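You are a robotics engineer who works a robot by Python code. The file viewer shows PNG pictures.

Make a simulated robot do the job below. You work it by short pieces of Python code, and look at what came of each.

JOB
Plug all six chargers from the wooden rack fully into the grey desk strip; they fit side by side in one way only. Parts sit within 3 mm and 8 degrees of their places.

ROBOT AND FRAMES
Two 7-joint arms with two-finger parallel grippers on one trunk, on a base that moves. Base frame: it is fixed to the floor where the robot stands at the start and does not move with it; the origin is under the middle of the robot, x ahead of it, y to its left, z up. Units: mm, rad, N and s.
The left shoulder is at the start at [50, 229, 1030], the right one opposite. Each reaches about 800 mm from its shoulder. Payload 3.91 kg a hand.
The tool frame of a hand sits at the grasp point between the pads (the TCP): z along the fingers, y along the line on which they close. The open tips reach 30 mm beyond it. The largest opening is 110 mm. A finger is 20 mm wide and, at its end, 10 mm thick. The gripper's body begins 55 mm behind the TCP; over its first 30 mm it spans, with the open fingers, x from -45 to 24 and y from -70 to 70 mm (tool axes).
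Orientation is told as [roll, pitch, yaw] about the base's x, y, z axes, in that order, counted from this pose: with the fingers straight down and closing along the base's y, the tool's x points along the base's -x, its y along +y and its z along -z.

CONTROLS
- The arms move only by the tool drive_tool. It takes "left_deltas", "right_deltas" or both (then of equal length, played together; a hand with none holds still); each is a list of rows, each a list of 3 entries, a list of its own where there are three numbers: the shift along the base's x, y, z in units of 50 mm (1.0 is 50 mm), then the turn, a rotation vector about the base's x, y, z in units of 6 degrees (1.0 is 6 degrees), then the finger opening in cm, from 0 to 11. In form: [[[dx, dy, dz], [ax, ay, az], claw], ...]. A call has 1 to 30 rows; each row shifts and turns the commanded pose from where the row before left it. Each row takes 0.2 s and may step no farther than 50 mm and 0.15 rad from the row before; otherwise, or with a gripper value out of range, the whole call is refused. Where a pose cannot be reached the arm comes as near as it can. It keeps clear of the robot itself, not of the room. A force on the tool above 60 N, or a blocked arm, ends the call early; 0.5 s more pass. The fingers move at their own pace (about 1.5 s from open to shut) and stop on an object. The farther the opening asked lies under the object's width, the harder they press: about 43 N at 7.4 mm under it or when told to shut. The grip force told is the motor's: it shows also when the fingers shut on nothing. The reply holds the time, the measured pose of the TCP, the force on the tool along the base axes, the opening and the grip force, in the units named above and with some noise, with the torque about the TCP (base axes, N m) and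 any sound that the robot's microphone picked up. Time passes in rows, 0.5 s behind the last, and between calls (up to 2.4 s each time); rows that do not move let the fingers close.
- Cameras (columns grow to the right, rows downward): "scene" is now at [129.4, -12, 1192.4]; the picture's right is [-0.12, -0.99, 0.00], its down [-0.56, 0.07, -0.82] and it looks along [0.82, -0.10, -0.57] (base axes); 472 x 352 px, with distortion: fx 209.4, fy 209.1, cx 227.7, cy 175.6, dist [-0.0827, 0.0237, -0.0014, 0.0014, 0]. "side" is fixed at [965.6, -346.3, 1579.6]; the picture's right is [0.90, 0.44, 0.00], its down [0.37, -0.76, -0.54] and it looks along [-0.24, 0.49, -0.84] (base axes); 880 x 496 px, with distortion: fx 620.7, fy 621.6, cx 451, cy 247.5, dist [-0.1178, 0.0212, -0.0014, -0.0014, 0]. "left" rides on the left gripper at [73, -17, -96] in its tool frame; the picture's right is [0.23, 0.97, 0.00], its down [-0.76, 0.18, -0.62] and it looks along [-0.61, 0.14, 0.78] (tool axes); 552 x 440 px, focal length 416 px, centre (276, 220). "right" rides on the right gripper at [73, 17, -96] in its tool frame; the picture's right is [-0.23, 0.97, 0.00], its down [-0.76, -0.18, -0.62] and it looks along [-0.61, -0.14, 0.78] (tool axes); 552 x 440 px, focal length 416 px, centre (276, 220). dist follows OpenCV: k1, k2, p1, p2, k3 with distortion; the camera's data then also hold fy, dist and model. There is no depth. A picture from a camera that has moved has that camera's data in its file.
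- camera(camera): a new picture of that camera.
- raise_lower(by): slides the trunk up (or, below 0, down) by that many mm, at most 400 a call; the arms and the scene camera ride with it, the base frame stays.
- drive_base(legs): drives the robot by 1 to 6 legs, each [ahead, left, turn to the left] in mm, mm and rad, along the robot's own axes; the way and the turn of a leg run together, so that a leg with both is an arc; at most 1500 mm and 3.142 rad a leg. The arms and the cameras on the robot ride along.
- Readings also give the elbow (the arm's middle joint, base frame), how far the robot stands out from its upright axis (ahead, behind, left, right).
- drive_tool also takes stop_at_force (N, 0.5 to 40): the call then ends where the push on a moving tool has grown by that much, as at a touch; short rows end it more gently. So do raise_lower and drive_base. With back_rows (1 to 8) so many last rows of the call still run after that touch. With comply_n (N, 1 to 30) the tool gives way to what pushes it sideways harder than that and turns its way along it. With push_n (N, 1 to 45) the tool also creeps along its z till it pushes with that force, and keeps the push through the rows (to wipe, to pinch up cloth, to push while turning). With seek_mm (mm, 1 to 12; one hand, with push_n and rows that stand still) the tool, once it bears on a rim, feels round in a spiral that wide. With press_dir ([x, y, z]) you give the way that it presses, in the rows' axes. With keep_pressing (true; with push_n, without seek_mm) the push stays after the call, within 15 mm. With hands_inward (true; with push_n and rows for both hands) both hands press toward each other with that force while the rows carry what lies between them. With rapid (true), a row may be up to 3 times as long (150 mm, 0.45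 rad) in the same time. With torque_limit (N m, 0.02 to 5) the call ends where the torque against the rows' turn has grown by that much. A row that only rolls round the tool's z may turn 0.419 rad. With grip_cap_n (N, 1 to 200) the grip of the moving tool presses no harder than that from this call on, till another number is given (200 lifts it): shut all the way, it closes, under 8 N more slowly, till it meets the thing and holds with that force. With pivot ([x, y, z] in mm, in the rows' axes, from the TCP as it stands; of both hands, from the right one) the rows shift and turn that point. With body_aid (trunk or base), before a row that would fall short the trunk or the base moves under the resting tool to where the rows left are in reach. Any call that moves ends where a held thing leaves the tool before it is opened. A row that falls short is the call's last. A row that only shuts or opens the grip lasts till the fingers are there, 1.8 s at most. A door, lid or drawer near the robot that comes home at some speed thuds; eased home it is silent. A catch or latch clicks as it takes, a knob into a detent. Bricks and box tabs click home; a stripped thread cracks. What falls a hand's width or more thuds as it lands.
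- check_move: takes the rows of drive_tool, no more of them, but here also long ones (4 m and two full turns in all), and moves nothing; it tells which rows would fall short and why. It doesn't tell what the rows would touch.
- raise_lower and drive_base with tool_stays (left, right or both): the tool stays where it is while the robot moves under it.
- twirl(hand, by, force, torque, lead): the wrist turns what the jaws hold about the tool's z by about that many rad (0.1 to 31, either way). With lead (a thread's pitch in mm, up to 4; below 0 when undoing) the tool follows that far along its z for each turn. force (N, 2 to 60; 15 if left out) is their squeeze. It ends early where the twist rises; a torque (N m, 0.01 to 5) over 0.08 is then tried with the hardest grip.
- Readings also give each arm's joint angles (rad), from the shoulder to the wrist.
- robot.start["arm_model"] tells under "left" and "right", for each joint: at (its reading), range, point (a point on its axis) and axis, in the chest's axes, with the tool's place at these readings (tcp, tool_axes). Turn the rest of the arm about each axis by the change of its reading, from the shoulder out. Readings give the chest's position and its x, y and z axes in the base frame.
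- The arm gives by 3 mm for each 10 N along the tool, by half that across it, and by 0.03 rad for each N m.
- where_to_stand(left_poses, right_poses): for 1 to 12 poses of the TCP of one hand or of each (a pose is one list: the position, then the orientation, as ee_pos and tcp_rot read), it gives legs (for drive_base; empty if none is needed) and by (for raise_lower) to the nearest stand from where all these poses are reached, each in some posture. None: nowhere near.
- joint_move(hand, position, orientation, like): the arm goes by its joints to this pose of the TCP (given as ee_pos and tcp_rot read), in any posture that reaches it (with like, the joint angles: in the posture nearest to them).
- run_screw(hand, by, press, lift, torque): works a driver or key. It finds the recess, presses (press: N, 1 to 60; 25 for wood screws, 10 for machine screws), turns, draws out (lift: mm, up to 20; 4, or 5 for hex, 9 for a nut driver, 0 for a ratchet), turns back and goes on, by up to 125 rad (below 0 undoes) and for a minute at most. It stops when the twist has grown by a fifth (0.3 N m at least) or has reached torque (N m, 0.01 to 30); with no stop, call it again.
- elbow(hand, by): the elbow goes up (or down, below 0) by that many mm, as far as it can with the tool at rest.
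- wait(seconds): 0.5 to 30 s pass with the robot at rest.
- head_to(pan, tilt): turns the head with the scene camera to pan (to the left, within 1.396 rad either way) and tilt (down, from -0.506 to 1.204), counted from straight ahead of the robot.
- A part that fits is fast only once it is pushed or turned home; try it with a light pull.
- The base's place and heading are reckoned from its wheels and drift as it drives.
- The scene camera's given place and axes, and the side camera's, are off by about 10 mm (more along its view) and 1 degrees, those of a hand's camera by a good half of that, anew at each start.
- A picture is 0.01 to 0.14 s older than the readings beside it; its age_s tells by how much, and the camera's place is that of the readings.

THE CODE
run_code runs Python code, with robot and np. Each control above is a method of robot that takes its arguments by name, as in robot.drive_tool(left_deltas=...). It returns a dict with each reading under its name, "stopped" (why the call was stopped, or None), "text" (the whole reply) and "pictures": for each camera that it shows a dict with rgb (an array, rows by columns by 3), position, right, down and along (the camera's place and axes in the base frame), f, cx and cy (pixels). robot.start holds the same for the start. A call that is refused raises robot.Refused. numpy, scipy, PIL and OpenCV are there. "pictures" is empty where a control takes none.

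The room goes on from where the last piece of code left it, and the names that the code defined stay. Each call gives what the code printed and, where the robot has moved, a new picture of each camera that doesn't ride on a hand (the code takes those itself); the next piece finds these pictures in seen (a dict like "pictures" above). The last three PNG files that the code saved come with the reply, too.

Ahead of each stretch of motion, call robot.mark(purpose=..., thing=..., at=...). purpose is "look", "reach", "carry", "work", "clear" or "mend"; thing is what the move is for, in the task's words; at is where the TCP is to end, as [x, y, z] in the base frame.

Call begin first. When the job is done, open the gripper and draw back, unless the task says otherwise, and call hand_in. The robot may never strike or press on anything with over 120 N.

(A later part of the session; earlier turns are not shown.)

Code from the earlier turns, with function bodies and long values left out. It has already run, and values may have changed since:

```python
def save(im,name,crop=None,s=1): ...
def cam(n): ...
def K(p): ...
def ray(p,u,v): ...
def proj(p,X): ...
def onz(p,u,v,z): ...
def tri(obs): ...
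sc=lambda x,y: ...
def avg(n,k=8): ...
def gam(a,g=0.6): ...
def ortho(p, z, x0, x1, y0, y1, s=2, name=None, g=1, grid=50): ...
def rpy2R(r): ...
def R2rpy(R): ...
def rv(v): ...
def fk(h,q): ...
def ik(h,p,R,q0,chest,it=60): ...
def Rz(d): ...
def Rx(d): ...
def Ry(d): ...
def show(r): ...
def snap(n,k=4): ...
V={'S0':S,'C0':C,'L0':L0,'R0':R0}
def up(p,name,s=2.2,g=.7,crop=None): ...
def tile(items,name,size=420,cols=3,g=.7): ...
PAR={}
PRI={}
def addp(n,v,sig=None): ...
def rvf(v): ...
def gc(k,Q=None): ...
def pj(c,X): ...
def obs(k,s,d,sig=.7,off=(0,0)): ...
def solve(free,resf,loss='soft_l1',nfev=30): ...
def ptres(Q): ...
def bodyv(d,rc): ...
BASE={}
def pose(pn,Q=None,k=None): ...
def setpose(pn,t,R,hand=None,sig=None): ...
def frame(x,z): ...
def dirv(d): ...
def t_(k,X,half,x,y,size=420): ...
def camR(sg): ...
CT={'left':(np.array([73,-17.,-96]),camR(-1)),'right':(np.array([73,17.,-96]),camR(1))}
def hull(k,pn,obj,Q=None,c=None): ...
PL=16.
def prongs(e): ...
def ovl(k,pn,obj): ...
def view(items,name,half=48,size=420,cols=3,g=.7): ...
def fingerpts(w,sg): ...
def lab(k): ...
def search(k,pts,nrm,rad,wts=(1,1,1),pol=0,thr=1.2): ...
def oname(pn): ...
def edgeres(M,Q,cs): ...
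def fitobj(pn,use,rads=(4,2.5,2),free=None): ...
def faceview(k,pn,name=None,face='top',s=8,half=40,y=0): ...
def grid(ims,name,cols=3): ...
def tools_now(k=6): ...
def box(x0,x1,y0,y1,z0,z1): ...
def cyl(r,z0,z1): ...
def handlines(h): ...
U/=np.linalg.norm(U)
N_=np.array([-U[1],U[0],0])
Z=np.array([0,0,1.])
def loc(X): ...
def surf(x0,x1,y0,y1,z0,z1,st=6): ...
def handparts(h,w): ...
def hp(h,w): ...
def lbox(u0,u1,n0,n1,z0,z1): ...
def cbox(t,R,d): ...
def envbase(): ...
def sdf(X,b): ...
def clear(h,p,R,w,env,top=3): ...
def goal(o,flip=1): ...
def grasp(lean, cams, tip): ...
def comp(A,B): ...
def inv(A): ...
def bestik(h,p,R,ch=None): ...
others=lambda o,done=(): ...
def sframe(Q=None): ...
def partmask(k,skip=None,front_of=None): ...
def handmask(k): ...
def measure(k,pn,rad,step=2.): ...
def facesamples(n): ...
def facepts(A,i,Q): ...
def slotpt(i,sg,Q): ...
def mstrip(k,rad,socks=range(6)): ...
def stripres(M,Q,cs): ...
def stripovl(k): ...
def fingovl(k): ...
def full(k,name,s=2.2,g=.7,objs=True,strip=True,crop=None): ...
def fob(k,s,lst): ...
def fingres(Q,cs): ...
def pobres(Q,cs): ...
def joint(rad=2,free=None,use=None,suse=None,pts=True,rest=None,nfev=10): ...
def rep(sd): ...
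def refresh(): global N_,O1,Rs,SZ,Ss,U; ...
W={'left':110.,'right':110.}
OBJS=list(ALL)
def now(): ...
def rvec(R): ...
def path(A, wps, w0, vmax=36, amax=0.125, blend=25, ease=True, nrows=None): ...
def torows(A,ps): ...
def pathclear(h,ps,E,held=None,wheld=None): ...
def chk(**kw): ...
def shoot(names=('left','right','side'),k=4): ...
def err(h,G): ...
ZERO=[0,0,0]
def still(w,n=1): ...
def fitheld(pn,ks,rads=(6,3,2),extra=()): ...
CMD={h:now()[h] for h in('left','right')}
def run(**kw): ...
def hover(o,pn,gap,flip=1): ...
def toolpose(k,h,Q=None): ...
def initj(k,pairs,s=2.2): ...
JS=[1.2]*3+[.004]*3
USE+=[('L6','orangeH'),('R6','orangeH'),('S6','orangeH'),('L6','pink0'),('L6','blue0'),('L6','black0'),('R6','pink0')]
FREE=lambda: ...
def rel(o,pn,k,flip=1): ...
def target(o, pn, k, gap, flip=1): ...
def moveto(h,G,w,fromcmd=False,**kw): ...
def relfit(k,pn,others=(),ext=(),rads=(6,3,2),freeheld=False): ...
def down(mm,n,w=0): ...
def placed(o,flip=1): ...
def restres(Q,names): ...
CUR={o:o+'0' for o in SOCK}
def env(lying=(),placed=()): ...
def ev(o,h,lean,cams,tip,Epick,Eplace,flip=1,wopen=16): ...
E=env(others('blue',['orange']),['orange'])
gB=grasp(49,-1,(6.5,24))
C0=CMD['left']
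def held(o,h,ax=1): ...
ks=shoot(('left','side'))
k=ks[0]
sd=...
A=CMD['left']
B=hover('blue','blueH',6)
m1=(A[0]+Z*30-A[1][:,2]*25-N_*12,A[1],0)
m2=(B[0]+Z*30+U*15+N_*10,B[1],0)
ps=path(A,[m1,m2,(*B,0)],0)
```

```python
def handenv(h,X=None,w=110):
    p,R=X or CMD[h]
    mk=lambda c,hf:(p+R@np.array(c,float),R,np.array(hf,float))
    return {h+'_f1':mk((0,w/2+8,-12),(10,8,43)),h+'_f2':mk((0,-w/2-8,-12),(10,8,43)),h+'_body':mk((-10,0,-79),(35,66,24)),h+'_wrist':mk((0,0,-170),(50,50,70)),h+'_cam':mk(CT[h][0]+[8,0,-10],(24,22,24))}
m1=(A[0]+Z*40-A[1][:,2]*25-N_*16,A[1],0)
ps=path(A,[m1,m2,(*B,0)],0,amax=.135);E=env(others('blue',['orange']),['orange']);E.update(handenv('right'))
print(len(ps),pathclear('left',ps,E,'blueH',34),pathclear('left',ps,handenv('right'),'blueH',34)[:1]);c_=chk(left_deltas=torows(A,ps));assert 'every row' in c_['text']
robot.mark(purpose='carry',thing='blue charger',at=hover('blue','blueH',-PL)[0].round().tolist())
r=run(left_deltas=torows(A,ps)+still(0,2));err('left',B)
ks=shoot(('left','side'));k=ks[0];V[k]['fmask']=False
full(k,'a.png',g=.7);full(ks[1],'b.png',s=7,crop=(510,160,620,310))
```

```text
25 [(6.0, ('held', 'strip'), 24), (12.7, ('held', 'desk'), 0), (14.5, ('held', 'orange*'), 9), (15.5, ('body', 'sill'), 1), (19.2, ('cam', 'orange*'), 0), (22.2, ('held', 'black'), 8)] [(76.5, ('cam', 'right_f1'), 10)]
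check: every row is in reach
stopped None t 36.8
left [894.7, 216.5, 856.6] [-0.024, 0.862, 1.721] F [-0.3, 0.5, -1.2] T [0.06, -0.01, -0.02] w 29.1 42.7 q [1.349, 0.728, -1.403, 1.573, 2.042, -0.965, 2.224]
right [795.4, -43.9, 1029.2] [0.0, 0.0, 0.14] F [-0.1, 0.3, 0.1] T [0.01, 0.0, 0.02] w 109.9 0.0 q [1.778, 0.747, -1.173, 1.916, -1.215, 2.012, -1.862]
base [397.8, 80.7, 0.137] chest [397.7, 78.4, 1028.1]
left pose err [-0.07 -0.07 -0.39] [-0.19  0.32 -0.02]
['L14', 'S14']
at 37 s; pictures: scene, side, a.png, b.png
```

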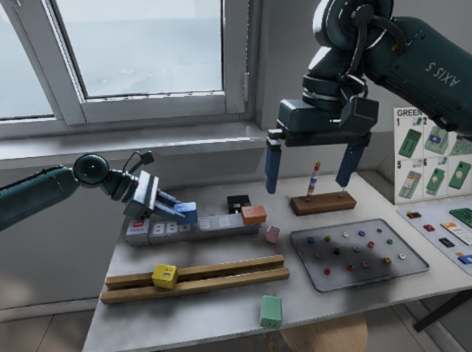

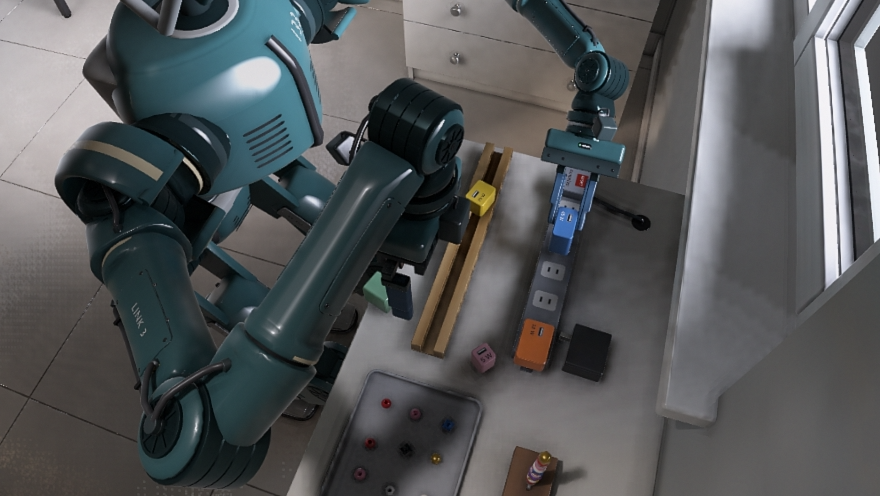

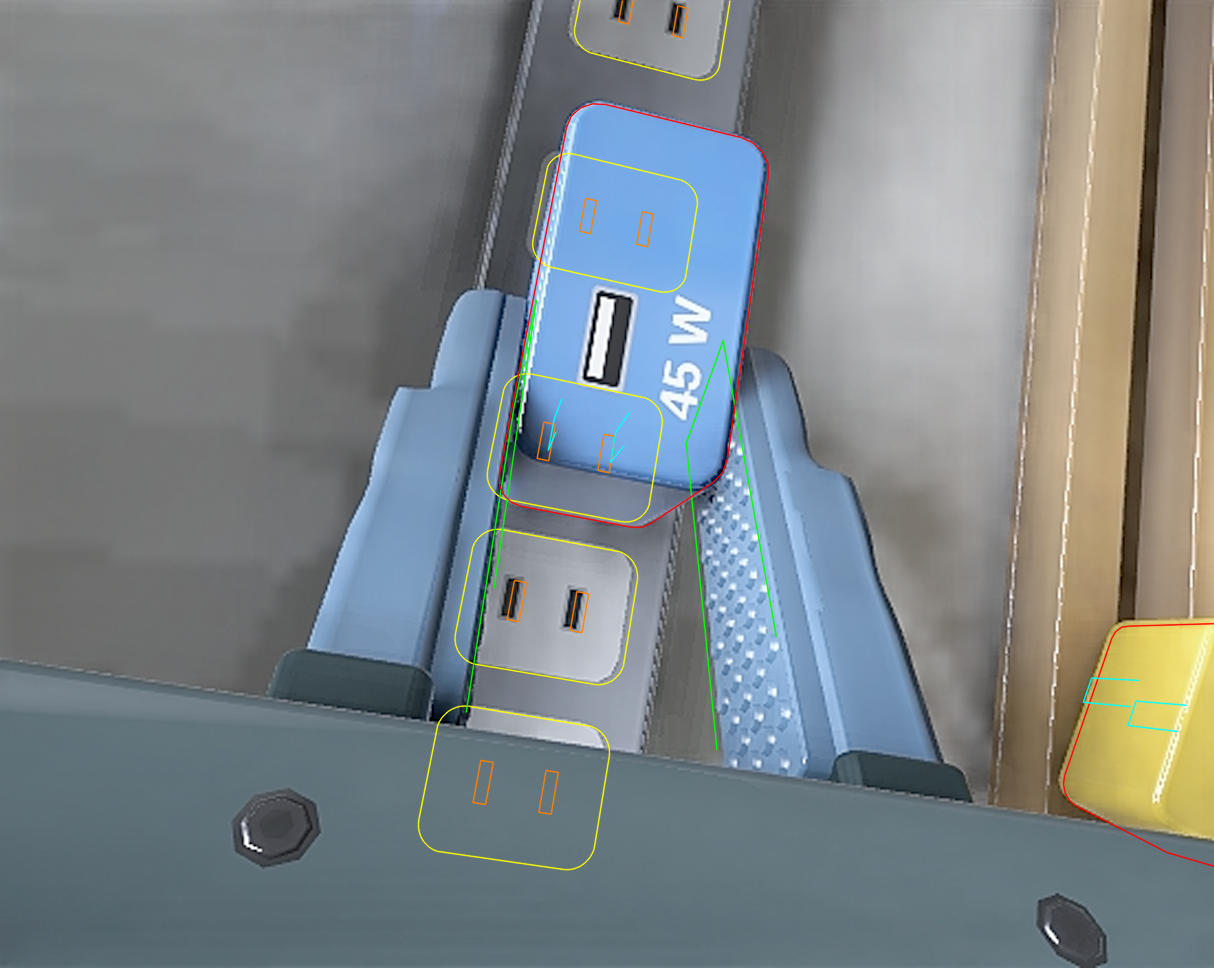

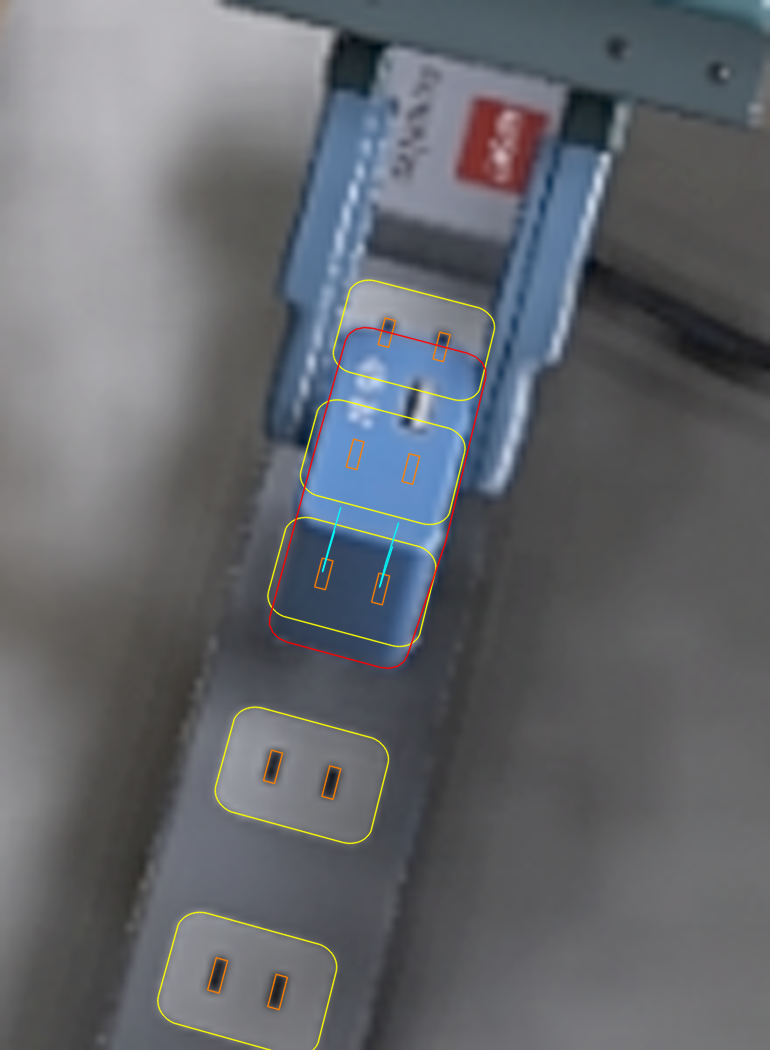

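```python
_mst=mstrip
def mstrip(k,rad,socks=range(6)):
    f=V[k].get('fmask',True);V[k]['fmask']=True;o=_mst(k,rad,socks);V[k]['fmask']=f;return o
def fingerpts(w,sg):
    return np.array([[x,sg*(w/2+y),z] for x in(-10,10) for y,z in((1,30),(12,30),(1,-55),(22,-55),(19,5))])
PRI['j_L14']=(np.zeros(6),np.array(JS))
for rad in(5,3,2): sd=joint(rad,free=['blueH','j_L14'],use=[('L13','blueH'),('L14','blueH'),('S14','blueH'),('L14','yellow0')],suse=['L14','S14'],pts=False,rest=['blueH'])
rep(sd);rel('blue','blueH','L14')
def vline(k,o,pn):
    c=gc(k);t,R=pose(pn,None,k)
full('L14','a.png',s=4.5,g=.8,crop=(170,0,400,340))
```

```text
[('L13', 'blueH', 172, 0.45), ('L14', 'blueH', 174, 0.49), ('S14', 'blueH', 42, 0.51), ('L14', 'yellow0', 44, 0.23), ('L14', 'strip', 4, 1, 0.18), ('S14', 'strip', 3, 4, 0.06)]
blueH [-14.333   0.229  51.011  -0.006  -0.021  -0.002] [0.2 0.1 0.2]
j_L14 [-1.377  0.294 -0.286 -0.001 -0.    -0.001] [0.4 0.5 0.3]
tips-socket (u,n,z) [-0.34 -1.37  5.25] rot about u,n,z [0.02 0.41 0.18]
at 37 s; pictures: a.png
```

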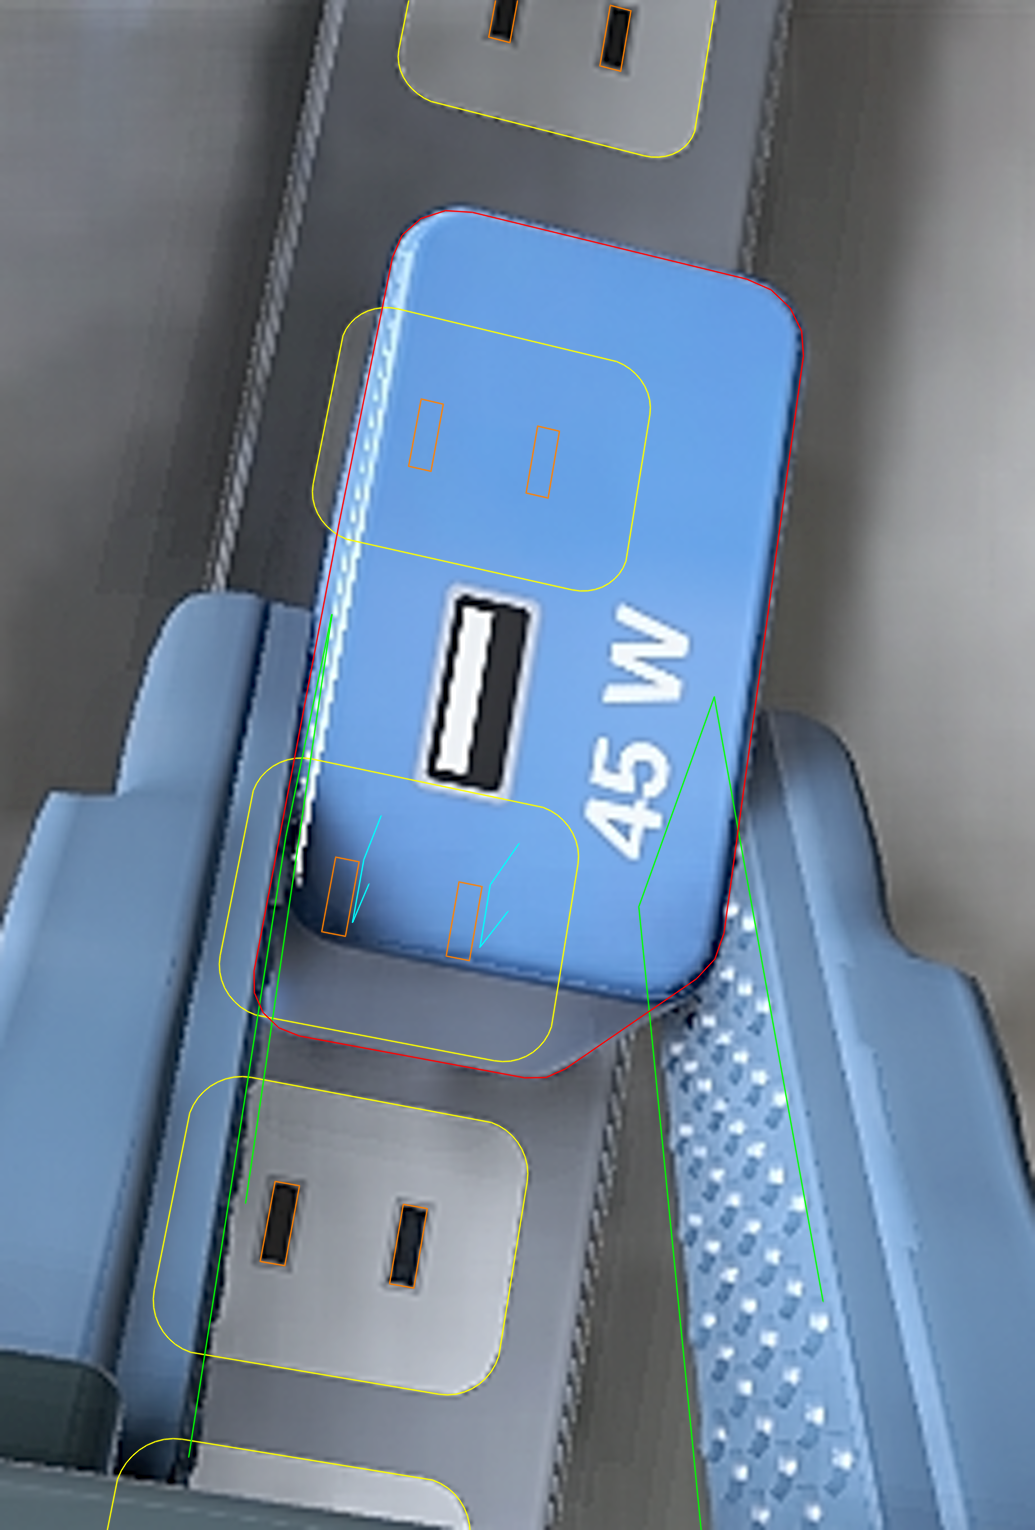

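```python
def enter(o,k,flip=1,depth=9):
    pn=o+'H';h=BASE[pn]['hand'];G=target(o,pn,k,2.,flip)
    robot.mark(purpose='work',thing=o+' charger',at=(G[0]-Z*18).round().tolist())
    r=run(**{h+'_deltas':moveto(h,G,0,True,nrows=1,ease=False)+down(1,1)+down(3,2)+down(depth-2,2)},stop_at_force=9)
    d=G[0][2]-2-now()[h][0][2];print('depth',round(d,2));return G,d,r
def press(o,G,f=38,n=7):
    h=BASE[o+'H']['hand'];r=run(**{h+'_deltas':still(0,n)},push_n=f,press_dir=[0,0,-1]);d=G[0][2]-2-now()[h][0][2];print('depth',round(d,2));return d,r
G,d,r=enter('blue','L14')
if d>4.5: d,r=press('blue',G)
ks=shoot(('left','side'));k=ks[0];V[k]['fmask']=False;PAR['j_'+k]=PAR['j_L14'].copy()
relfit(k,'blueH',['yellow0'],[ks[1]],rads=(7,4,2),freeheld=True);rel('blue','blueH',k);full(k,'a.png',g=.8)
```

```text
stopped None t 38.4
left [896.6, 218.2, 846.6] [-0.014, 0.876, 1.723] F [-3.4, 1.2, 7.0] T [-0.11, 0.15, -0.08] w 29.1 43.0 q [1.319, 0.721, -1.396, 1.55, 2.054, -0.962, 2.185]
right [794.5, -43.4, 1029.1] [0.0, -0.002, 0.14] F [0.3, 0.0, 0.0] T [-0.01, -0.03, 0.0] w 109.9 0.0 q [1.778, 0.749, -1.173, 1.916, -1.216, 2.012, -1.862]
base [397.8, 80.7, 0.137] chest [397.1, 78.0, 1029.3]
depth 6.38
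stopped None t 40.0
left [896.8, 217.8, 835.4] [-0.024, 0.895, 1.714] F [-7.7, 6.7, 34.2] T [-0.22, 0.32, -0.11] w 29.2 43.0 q [1.279, 0.717, -1.382, 1.531, 2.061, -0.946, 2.142]
right [793.8, -42.0, 1029.0] [0.0, -0.005, 0.14] F [-0.2, -0.2, 0.1] T [-0.02, -0.03, 0.0] w 109.9 0.1 q [1.777, 0.749, -1.173, 1.916, -1.216, 2.011, -1.862]
base [397.8, 80.7, 0.137] chest [395.4, 77.8, 1028.6]
  >> heard: snap
depth 16.43
['L15', 'S15']
[('L15', 'blueH', 173, 0.26), ('L15', 'yellow0', 34, 0.1), ('S15', 'blueH', 42, 0.31), ('L15', 'strip', 4, 2, 0.15)]
j_L15 [-1.86   0.65   0.07  -0.002 -0.     0.001] [0.3 0.4 0.3]
blueH [-14.535   0.089  50.601  -0.013  -0.037  -0.005] [0.2 0.1 0.2]
tips-socket (u,n,z) [ -0.25   0.13 -15.24] rot about u,n,z [-0.34 -0.54 -0.32]
at 40 s; pictures: scene, side, a.png
```

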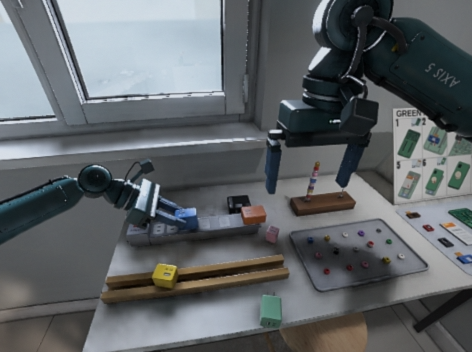

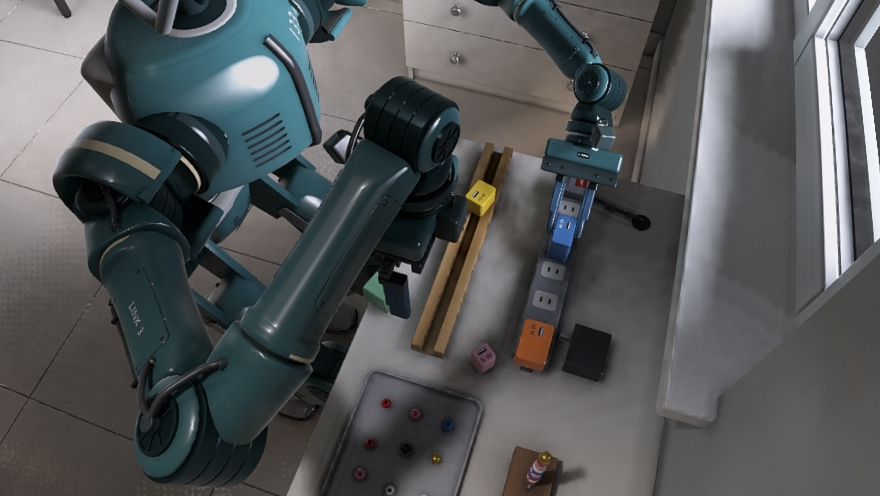

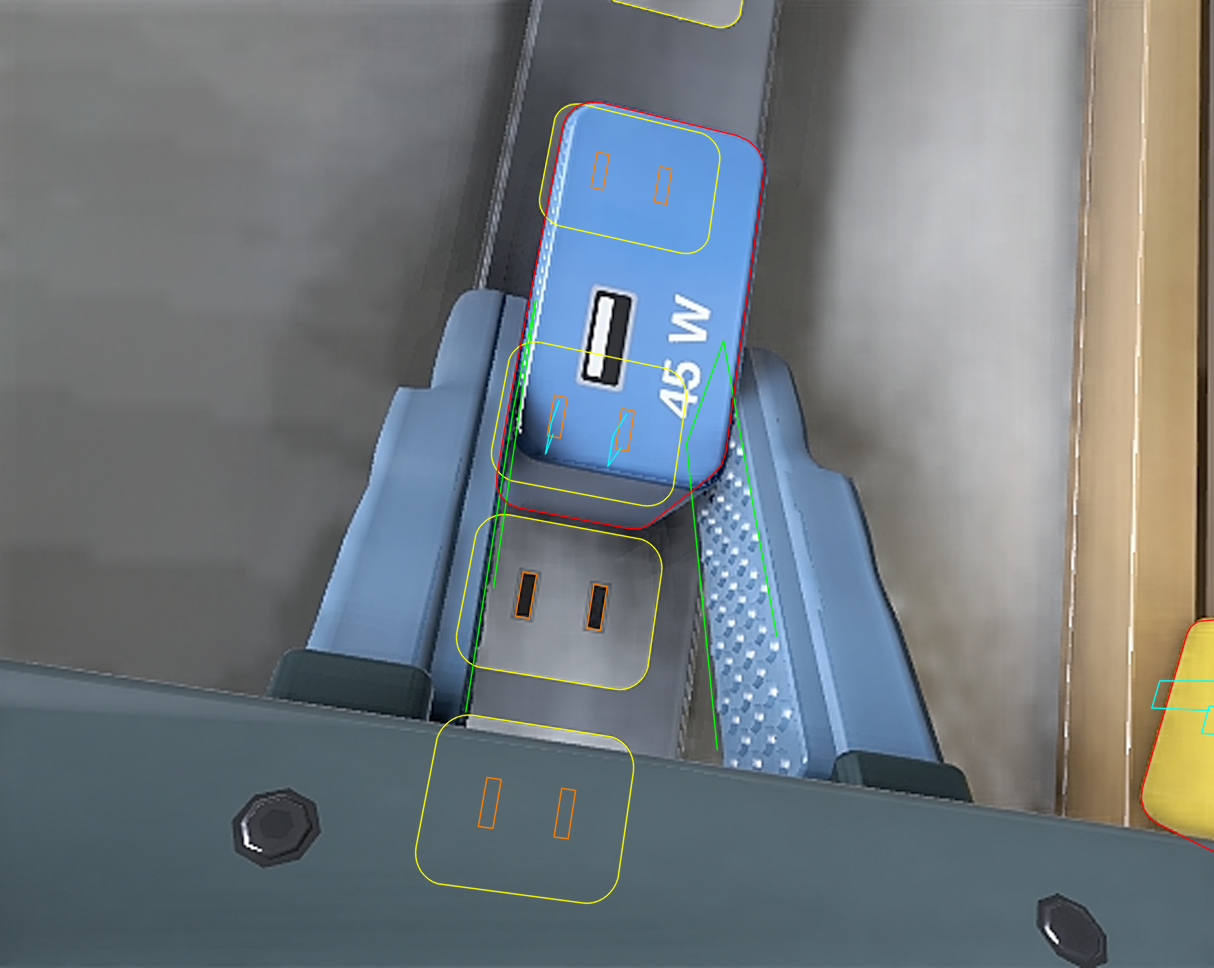

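```python
def ease(o,G,n=3):
    h=BASE[o+'H']['hand'];robot.mark(purpose='clear',thing=o+' charger',at=(G[0]+Z*30).round().tolist())
    r=run(**{h+'_deltas':still(0,n)},push_n=1.5,press_dir=[0,0,-1]);z=now()[h][0][2]-max(0,r[h+'_wrist_force'][2])*.5
    CMD[h]=(np.r_[G[0][:2],z],G[1])
ease('blue',G);placed('blue');DONE=['orange','blue']
E=env(others('green',DONE),DONE)
for lean,tip in((42,(-7,15)),(47,(-7,17)),(52,(-7,18))):
    A=ev('green','left',lean,-1,tip,E,E,-1);C0=CMD['left'];pre=(A[0]-A[1][:,2]*25+Z*25,A[1])
    ps=path(C0,[(C0[0]+Z*45-U*15,C0[1],44),(*pre,52),(*A,52)],44);E2=env(others('x',DONE),DONE);E2.update(handenv('right'))
    print(len(ps),pathclear('left',ps,E2));chk(left_deltas=torows(C0,ps))
```

```text
stopped None t 40.8
left [895.1, 216.9, 835.1] [-0.022, 0.877, 1.72] F [-1.5, -1.5, 2.3] T [-0.13, -0.05, -0.05] w 29.2 43.3 q [1.292, 0.719, -1.388, 1.546, 2.04, -0.949, 2.171]
right [796.1, -42.9, 1030.2] [0.001, 0.0, 0.14] F [-0.2, -0.5, 0.3] T [-0.01, -0.03, 0.03] w 109.9 0.0 q [1.78, 0.747, -1.173, 1.915, -1.215, 2.014, -1.862]
base [397.9, 80.6, 0.136] chest [398.0, 77.7, 1028.2]
green left lean 42 cam -1 (-7, 15)
    pick [681.   6. 794.] [(6.0, 'finger', 'desk'), (45.8, 'finger', 'rack'), (62.6, 'body', 'desk')] ik 0.0 0.0 [ 1.51 -0.25 -1.92  2.14  0.64 -1.8   2.15] [719. 258. 998.]
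    place [887. 276. 828.] [(8.3, 'finger', 'strip'), (9.6, 'finger', 'block'), (30.0, 'finger', 'cable')] ik 0.0 0.0 [ 1.04  0.72 -0.95  1.55  1.73 -1.32  2.25] [602. 532. 910.]
23 [(6.0, ('finger', 'desk'), 22), (7.8, ('finger', 'green'), 20), (7.9, ('finger', 'blue*'), 0), (26.1, ('finger', 'rack'), 13), (29.9, ('finger', 'strip'), 0), (33.3, ('finger', 'yellow'), 8)]
check: left hand would fall short: row 19, 20, 21 (row 19: the arm would meet the robot's body; short by 9.0 mm and 0.07 rad; no clear posture reaches the last pose from here; it does with the base -71.0 mm ahead and 71.0 to the left; it does with the tool turned by [-0.105, 0.209, -0.14] rad about the base axes; with body_aid the robot looks for a place from which the rows are in reach)
green left lean 47 cam -1 (-7, 17)
    pick [681.   6. 796.] [(6.6, 'finger', 'desk'), (47.1, 'finger', 'rack'), (67.6, 'body', 'desk')] ik 0.0 0.0 [ 1.49 -0.22 -1.86  2.13  0.71 -1.77  2.09] [720. 268. 995.]
    place [886. 277. 828.] [(9.2, 'finger', 'block'), (9.7, 'finger', 'strip'), (28.2, 'body', 'block')] ik 0.0 0.0 [ 1.09  0.78 -1.07  1.54  1.89 -1.2   2.16] [595. 544. 925.]
23 [(6.6, ('finger', 'desk'), 22), (7.9, ('finger', 'blue*'), 0), (8.3, ('finger', 'green'), 20), (28.7, ('finger', 'rack'), 13), (29.7, ('finger', 'strip'), 0), (34.8, ('finger', 'yellow'), 8)]
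check: left hand would fall short: row 20, 21 (row 20: the arm would meet the robot's body; short by 17.0 mm and 0.122 rad; the last pose is in reach with the trunk moved by 100.0 mm; with body_aid the robot looks for a place from which the rows are in reach)
green left lean 52 cam -1 (-7, 18)
    pick [682.   6. 798.] [(7.3, 'finger', 'desk'), (47.5, 'finger', 'rack'), (71.2, 'finger', 'tray')] ik 0.0 0.0 [ 1.47 -0.19 -1.8   2.11  0.79 -1.74  2.02] [721. 278. 990.]
    place [886. 279. 827.] [(8.0, 'finger', 'block'), (10.1, 'finger', 'strip'), (23.1, 'body', 'block')] ik 0.0 0.0 [ 1.06  0.8  -1.06  1.52  1.98 -1.15  2.08] [588. 548. 920.]
23 [(7.3, ('finger', 'desk'), 22), (7.9, ('finger', 'blue*'), 0), (8.8, ('finger', 'green'), 20), (29.5, ('finger', 'strip'), 0), (30.9, ('finger', 'rack'), 13), (36.4, ('finger', 'yellow'), 8)]
check: left hand would fall short: row 20, 21 (row 20: the arm would meet the robot's body; short by 7.0 mm and 0.052 rad; the last pose is in reach with the trunk moved by 100.0 mm; with body_aid the robot looks for a place from which the rows are in reach)
at 41 s; pictures: scene, side
```

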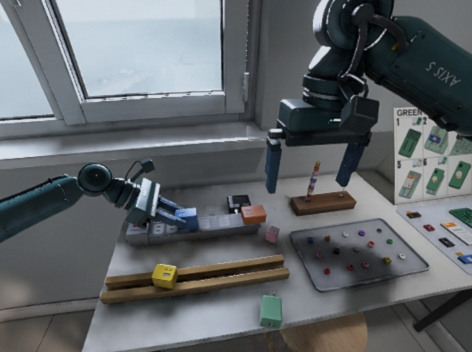

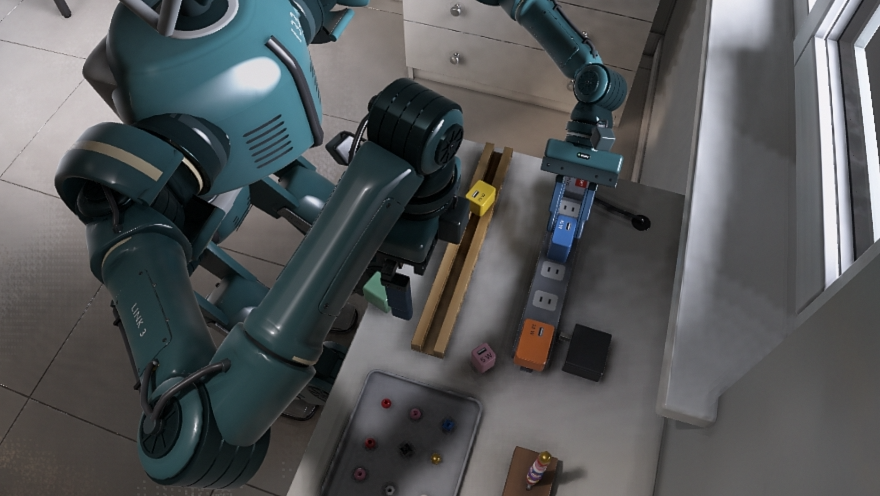

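```python
for lean,tip in((53,(-6,16)),(56,(-6,17)),(60,(-6,18))):
    A=ev('green','left',lean,-1,tip,E,E,-1);C0=CMD['left'];pre=(A[0]+Z*45,A[1])
    ps=path(C0,[(C0[0]+Z*45-U*15,C0[1],44),(*pre,52),(*A,52)],44)
    print(len(ps),pathclear('left',ps,E2));chk(left_deltas=torows(C0,ps))
```

```text
green left lean 53 cam -1 (-6, 16)
    pick [684.   6. 799.] [(8.4, 'finger', 'desk'), (45.5, 'finger', 'rack'), (70.7, 'finger', 'tray')] ik 0.0 0.0 [ 1.47 -0.18 -1.79  2.1   0.8  -1.73  2.  ] [721. 280. 990.]
    place [886. 280. 825.] [(5.5, 'finger', 'block'), (8.0, 'finger', 'strip'), (21.4, 'body', 'block')] ik 0.0 0.0 [ 1.05  0.8  -1.06  1.52  2.   -1.15  2.06] [586. 549. 919.]
23 [(7.9, ('finger', 'blue*'), 0), (8.4, ('finger', 'desk'), 22), (9.7, ('finger', 'green'), 20), (29.5, ('finger', 'strip'), 0), (30.6, ('finger', 'rack'), 13), (40.0, ('body', 'right_f1'), 14)]
check: left hand would fall short: row 21, 22 (row 21: the arm would meet the robot's body; short by 4.0 mm and 0.017 rad; the last pose is in reach with the trunk moved by 50.0 mm; with body_aid the robot looks for a place from which the rows are in reach)
green left lean 56 cam -1 (-6, 17)
    pick [684.   6. 800.] [(8.8, 'finger', 'desk'), (46.2, 'finger', 'rack'), (70.8, 'finger', 'tray')] ik 0.0 0.0 [ 1.46 -0.16 -1.75  2.09  0.85 -1.72  1.96] [722. 285. 987.]
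    place [886. 281. 824.] [(5.2, 'finger', 'block'), (8.7, 'finger', 'strip'), (19.5, 'body', 'block')] ik 0.0 0.0 [ 1.03  0.81 -1.06  1.5   2.05 -1.12  2.01] [582. 550. 916.]
22 [(7.9, ('finger', 'blue*'), 0), (8.8, ('finger', 'desk'), 21), (10.2, ('finger', 'green'), 19), (30.0, ('finger', 'strip'), 0), (31.6, ('finger', 'rack'), 13), (38.3, ('body', 'right_f1'), 14)]
check: left hand would fall short: row 21 (row 21: the arm would meet the robot's body; short by 6.0 mm and 0.0 rad; the last pose is in reach with the trunk moved by 50.0 mm; with body_aid the robot looks for a place from which the rows are in reach)
green left lean 60 cam -1 (-6, 18)
    pick [685.   5. 801.] [(9.4, 'finger', 'desk'), (46.8, 'finger', 'rack'), (71.0, 'finger', 'tray')] ik 0.0 0.0 [ 1.45 -0.14 -1.71  2.07  0.91 -1.71  1.91] [721. 290. 983.]
    place [886. 282. 824.] [(4.6, 'finger', 'block'), (9.4, 'finger', 'strip'), (17.1, 'body', 'block')] ik 0.0 0.0 [ 1.01  0.82 -1.05  1.49  2.13 -1.1   1.93] [578. 551. 912.]
22 [(7.9, ('finger', 'blue*'), 0), (9.4, ('finger', 'desk'), 21), (10.4, ('finger', 'green'), 20), (29.8, ('finger', 'strip'), 0), (32.8, ('finger', 'rack'), 13), (34.3, ('body', 'right_f1'), 14)]
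check: every row is in reach
at 41 s; pictures: scene, side
```

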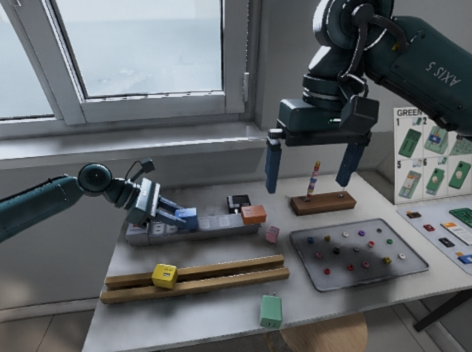

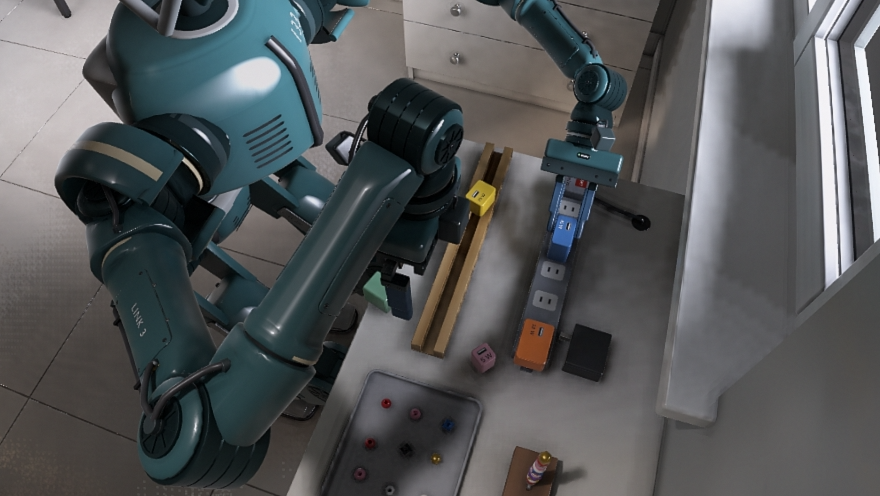

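```python
gG=grasp(61,-1,(-7.5,19));A=comp(pose('green0'),gG);C0=CMD['left'];pre=(A[0]+Z*42,A[1])
C1=(C0[0]+Z*1,C0[1]);ps=path(C1,[(C0[0]+Z*42-U*15,C0[1],44),(*pre,52)],42)
rows=[[[0,0,1/50],ZERO,4.2]]+torows(C1,ps)+still(52)
print(len(ps),pathclear('left',ps,E2));c_=chk(left_deltas=rows+down(42,2,52));assert 'every row' in c_['text']
robot.mark(purpose='reach',thing='green charger',at=A[0].round().tolist())
r=run(left_deltas=rows);err('left',pre)
ks=shoot(('left','side','scene'));full(ks[0],'a.png',g=.7);full(ks[1],'b.png',s=3,crop=(340,150,660,430))
```

```text
21 [(6.9, ('finger', 'blue*'), 0), (11.8, ('finger', 'green'), 19), (29.2, ('finger', 'rack'), 13), (30.4, ('finger', 'strip'), 0), (36.7, ('body', 'right_f1'), 14), (38.1, ('finger', 'yellow'), 8)]
check: every row is in reach
stopped None t 45.8
left [684.1, 6.8, 841.2] [0.003, -0.502, -0.149] F [-0.9, 0.4, 0.6] T [-0.05, 0.0, 0.01] w 51.5 0.0 q [1.827, -0.18, -1.754, 2.082, 1.218, -1.461, 2.037]
right [796.3, -42.6, 1030.0] [0.001, 0.0, 0.14] F [1.1, 0.1, 0.5] T [0.02, -0.01, 0.0] w 109.9 0.2 q [1.784, 0.745, -1.171, 1.911, -1.211, 2.016, -1.862]
base [397.8, 80.7, 0.137] chest [398.4, 78.1, 1026.1]
left pose err [-0.48  0.44 -1.99] [0.23 0.12 0.39]
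['L16', 'S16', 'C16']
at 46 s; pictures: scene, side, a.png, b.png
```

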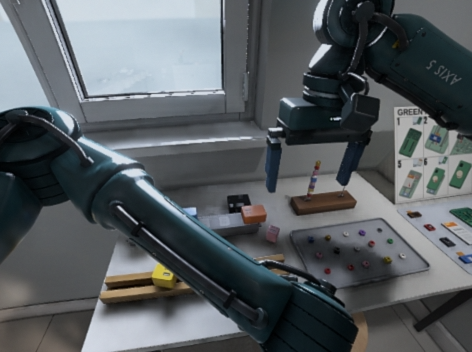

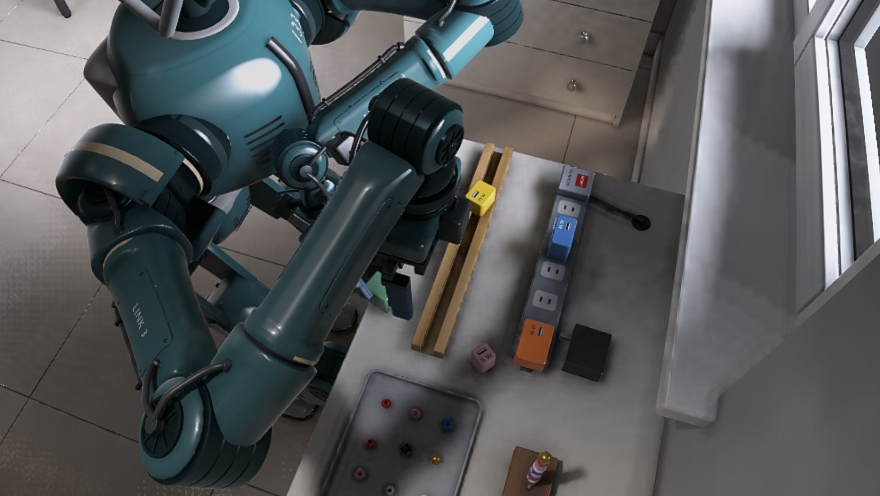

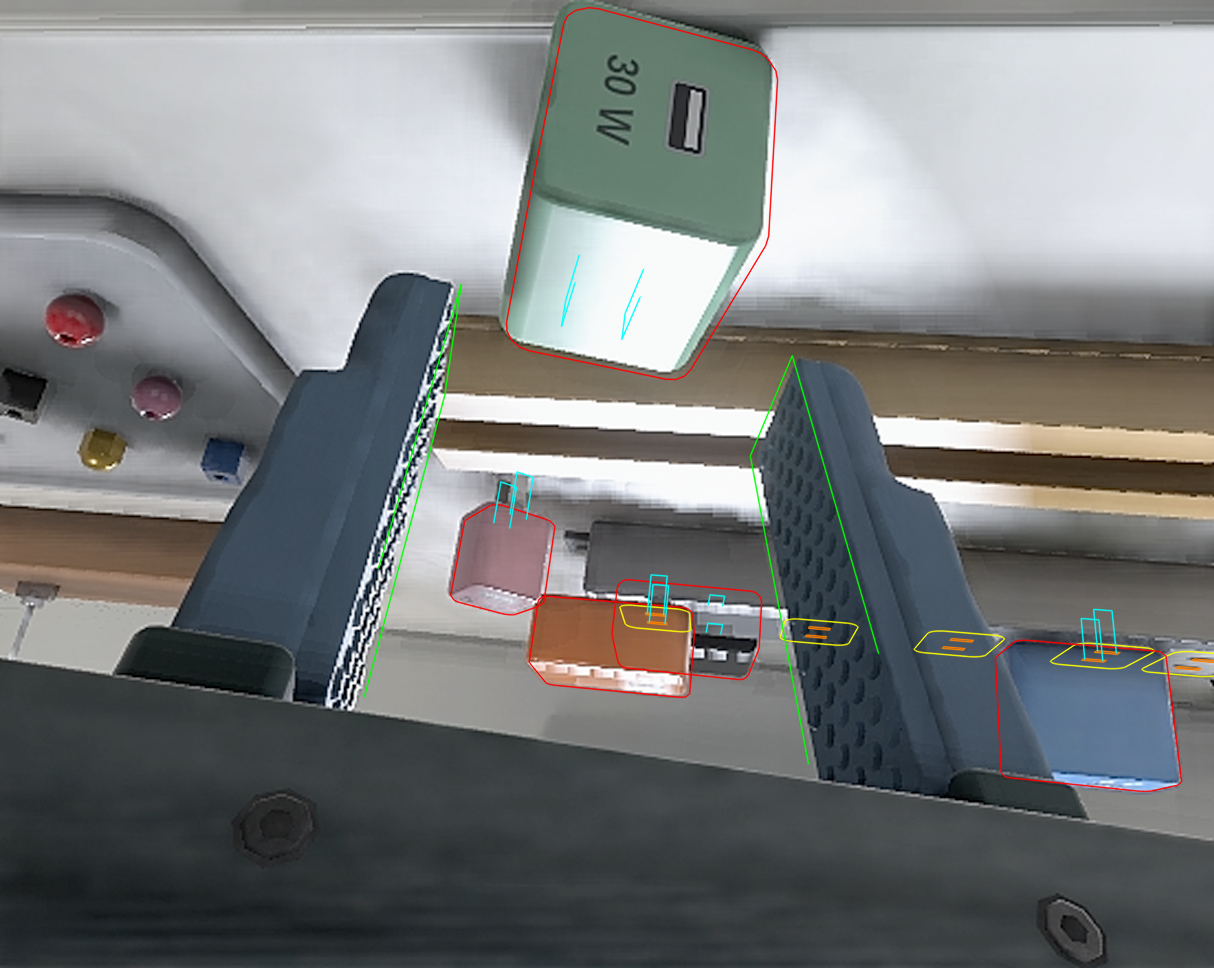

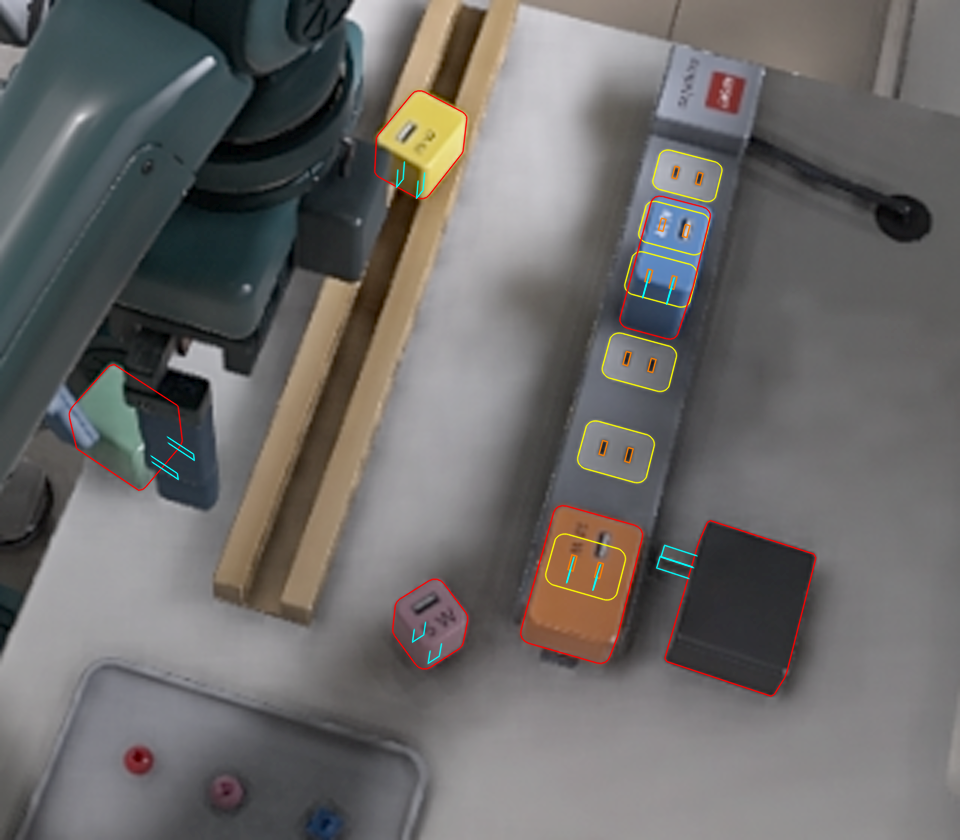

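```python
PRI['j_L16']=(np.zeros(6),np.array(JS))
for rad in(5,3,2): sd=joint(rad,free=['green0','d_green','j_L16'],use=[u for u in USE if u[1]=='green0']+[('L16','green0'),('L16','pink0'),('L16','orange1')],suse=[],pts=False,rest=['green0'])
rep(sd);grid([faceview('L16','green0',s=10,half=28)],'b.png',1)
A=comp(pose('green0'),gG);A=(A[0]-PAR['j_L16'][:3],A[1])
C0=(CMD['left'][0]-Z*1.5,CMD['left'][1]);CMD['left']=C0
rows=torows(C0,path(C0,[(*A,50)],52,vmax=20));c_=chk(left_deltas=rows);assert 'every row' in c_['text']
r=run(left_deltas=rows+still(50)+still(0));err('left',A);err('left',CMD['left'])
held('green','left')
ks=shoot(('left',));k=ks[0];V[k]['fmask']=False
for rad in(6,3,2): sd=joint(rad,free=['greenH'],use=[(k,'greenH')],suse=[],pts=False,rest=['greenH'])
rep(sd);full(k,'a.png',g=.7)
```

```text
[('S0', 'green0', 60, 0.12), ('R1', 'green0', 52, 0.13), ('C2', 'green0', 50, 0.21), ('L16', 'green0', 154, 0.16), ('L16', 'pink0', 54, 0.19), ('L16', 'orange1', 68, 0.17)]
green0 [717.61    0.377 780.796  -0.      0.     -0.033] [0.3 0.2 0.2]
d_green [40.37  35.445 40.612] [0.36 0.17 0.36]
j_L16 [0.85  1.016 0.677 0.001 0.    0.001] [0.4 0.4 0.7]
check: every row is in reach
stopped None t 47.7
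left [683.0, 4.8, 798.9] [0.004, -0.502, -0.153] F [-0.8, -0.5, -0.2] T [0.02, 0.01, 0.04] w 35.4 42.8 q [1.766, -0.22, -1.871, 2.059, 1.115, -1.407, 2.087]
right [796.4, -42.6, 1030.0] [0.001, 0.0, 0.14] F [-0.3, -0.2, -0.3] T [0.0, 0.0, 0.0] w 109.9 0.1 q [1.78, 0.747, -1.173, 1.913, -1.215, 2.014, -1.862]
base [397.8, 80.7, 0.137] chest [397.4, 77.9, 1026.5]
left pose err [-0.43 -0.02  1.54] [0.18 0.08 0.07]
left pose err [-0.43 -0.02  1.54] [0.18 0.08 0.07]
['L17']
[('L17', 'greenH', 166, 0.34)]
greenH [-20.716  -0.459  32.213   0.002   0.001   0.001] [0.2 0.1 0.2]
at 48 s; pictures: scene, side, b.png, a.png
```

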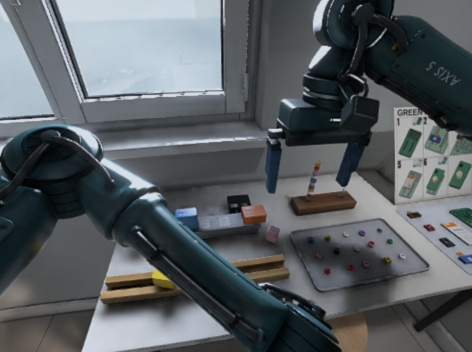

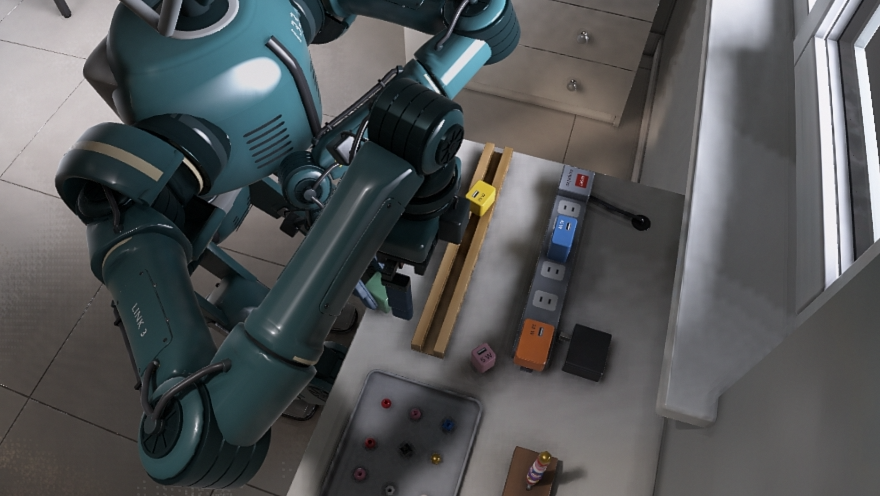

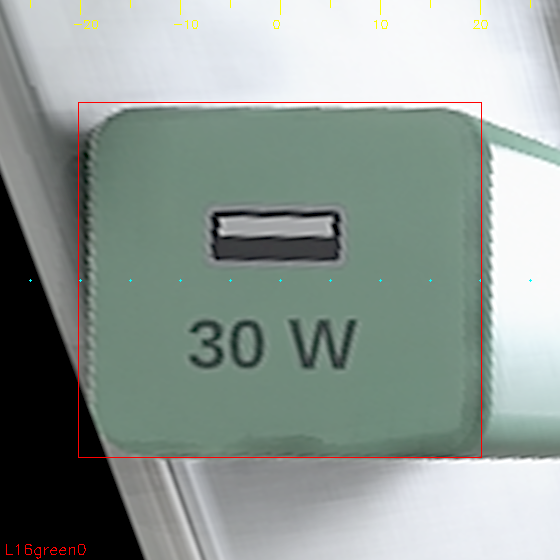

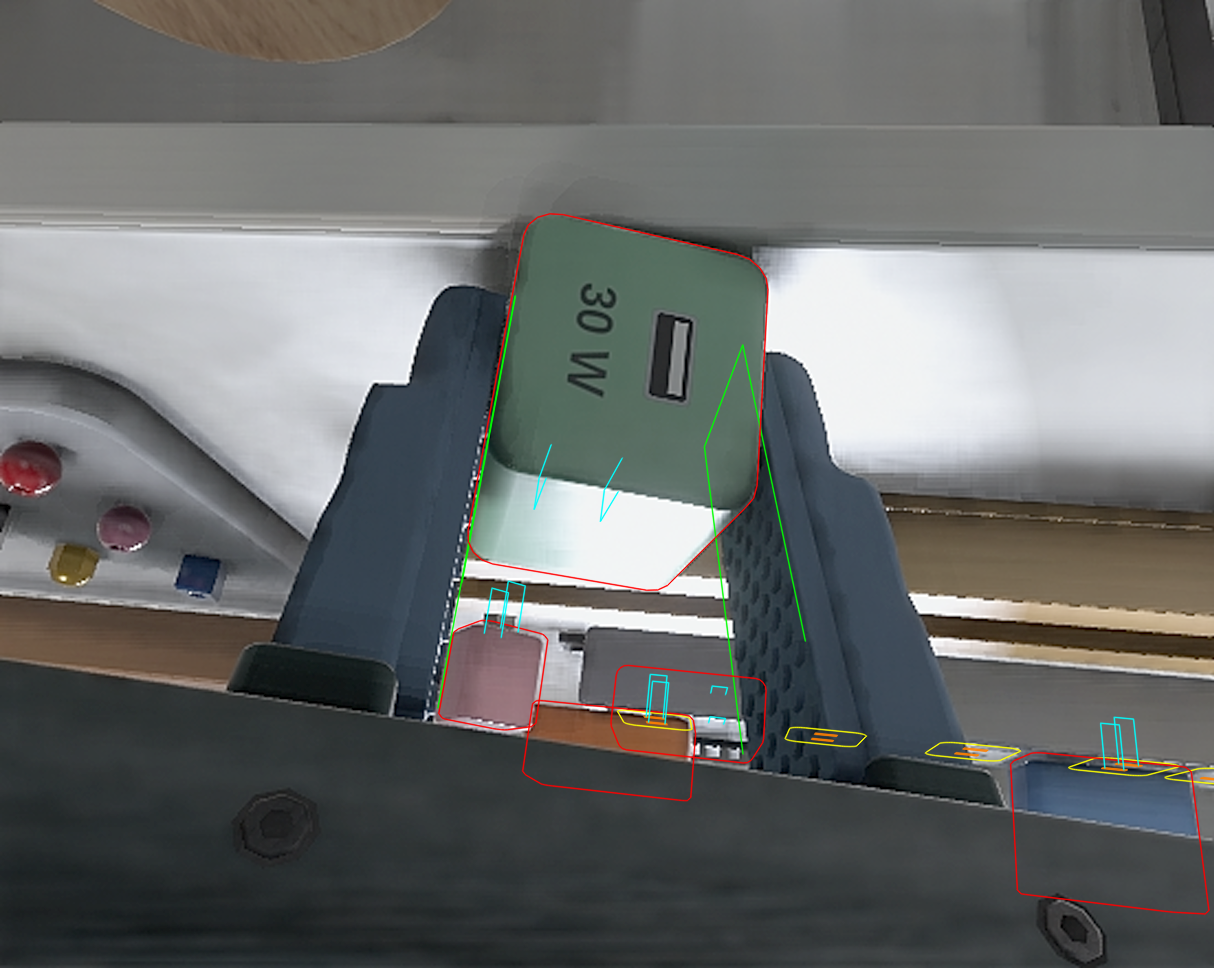

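```python
T=now();CMD['left']=T['left'];CMD['right']=T['right']
A=CMD['left'];B=hover('green','greenH',6,-1);B=(B[0]+np.array([1.2,0,0]),B[1])
psL=path(A,[(A[0]+Z*62+N_*20,A[1],0),(B[0]+Z*35-N_*15,B[1],0),(*B,0)],0,amax=.135)
gP=grasp(0,1,(0,9));AP=comp(pose('pink0'),gP);preP=(AP[0]+Z*55,AP[1]);print(R2rpy(AP[1]))
psR=path(CMD['right'],[(*preP,46)],110,amax=.135)
def dual(psL,psR,dL=0,dR=0,tail=2):
    pad=lambda h,ps,d:[(*CMD[h],W[h])]*d+list(ps)
    a=pad('left',psL,dL);b=pad('right',psR,dR);n=max(len(a),len(b))+tail
    a+=[a[-1]]*(n-len(a));b+=[b[-1]]*(n-len(b))
    dm=[min(x[0] for x in clear('left',p,R,max(w,40),handenv('right',q[:2],max(q[2],40)),1)) for (p,R,w),q in zip(a,b)]
    print('rows',n,'hand gap',min(dm),int(np.argmin(dm)));return dict(left_deltas=torows(CMD['left'],a),right_deltas=torows(CMD['right'],b))
print(len(psL),pathclear('left',psL,env(others('green',DONE),DONE),'greenH',39));print(len(psR),pathclear('right',psR+[(*AP,46)],env(['pink','black','yellow'],DONE)))
kw=dual(psL,psR,0,len(psL)-len(psR));c_=chk(**kw)
```

```text
[-0.001 -0.001 -2.087]
22 [(5.1, ('held', 'block'), 21), (6.0, ('held', 'strip'), 21), (11.2, ('held', 'blue*'), 17), (14.6, ('held', 'desk'), 0), (21.8, ('finger', 'desk'), 0), (23.6, ('finger', 'blue*'), 16)]
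18 [(11.7, ('finger', 'pink'), 18), (18.7, ('finger', 'orange*'), 18), (21.3, ('finger', 'rack'), 18), (24.7, ('finger', 'tray'), 18), (59.6, ('finger', 'strip'), 17), (187.5, ('finger', 'pole'), 0)]
rows 24 hand gap 41.7 5
check: every row is in reach
at 48 s; pictures: scene, side
```

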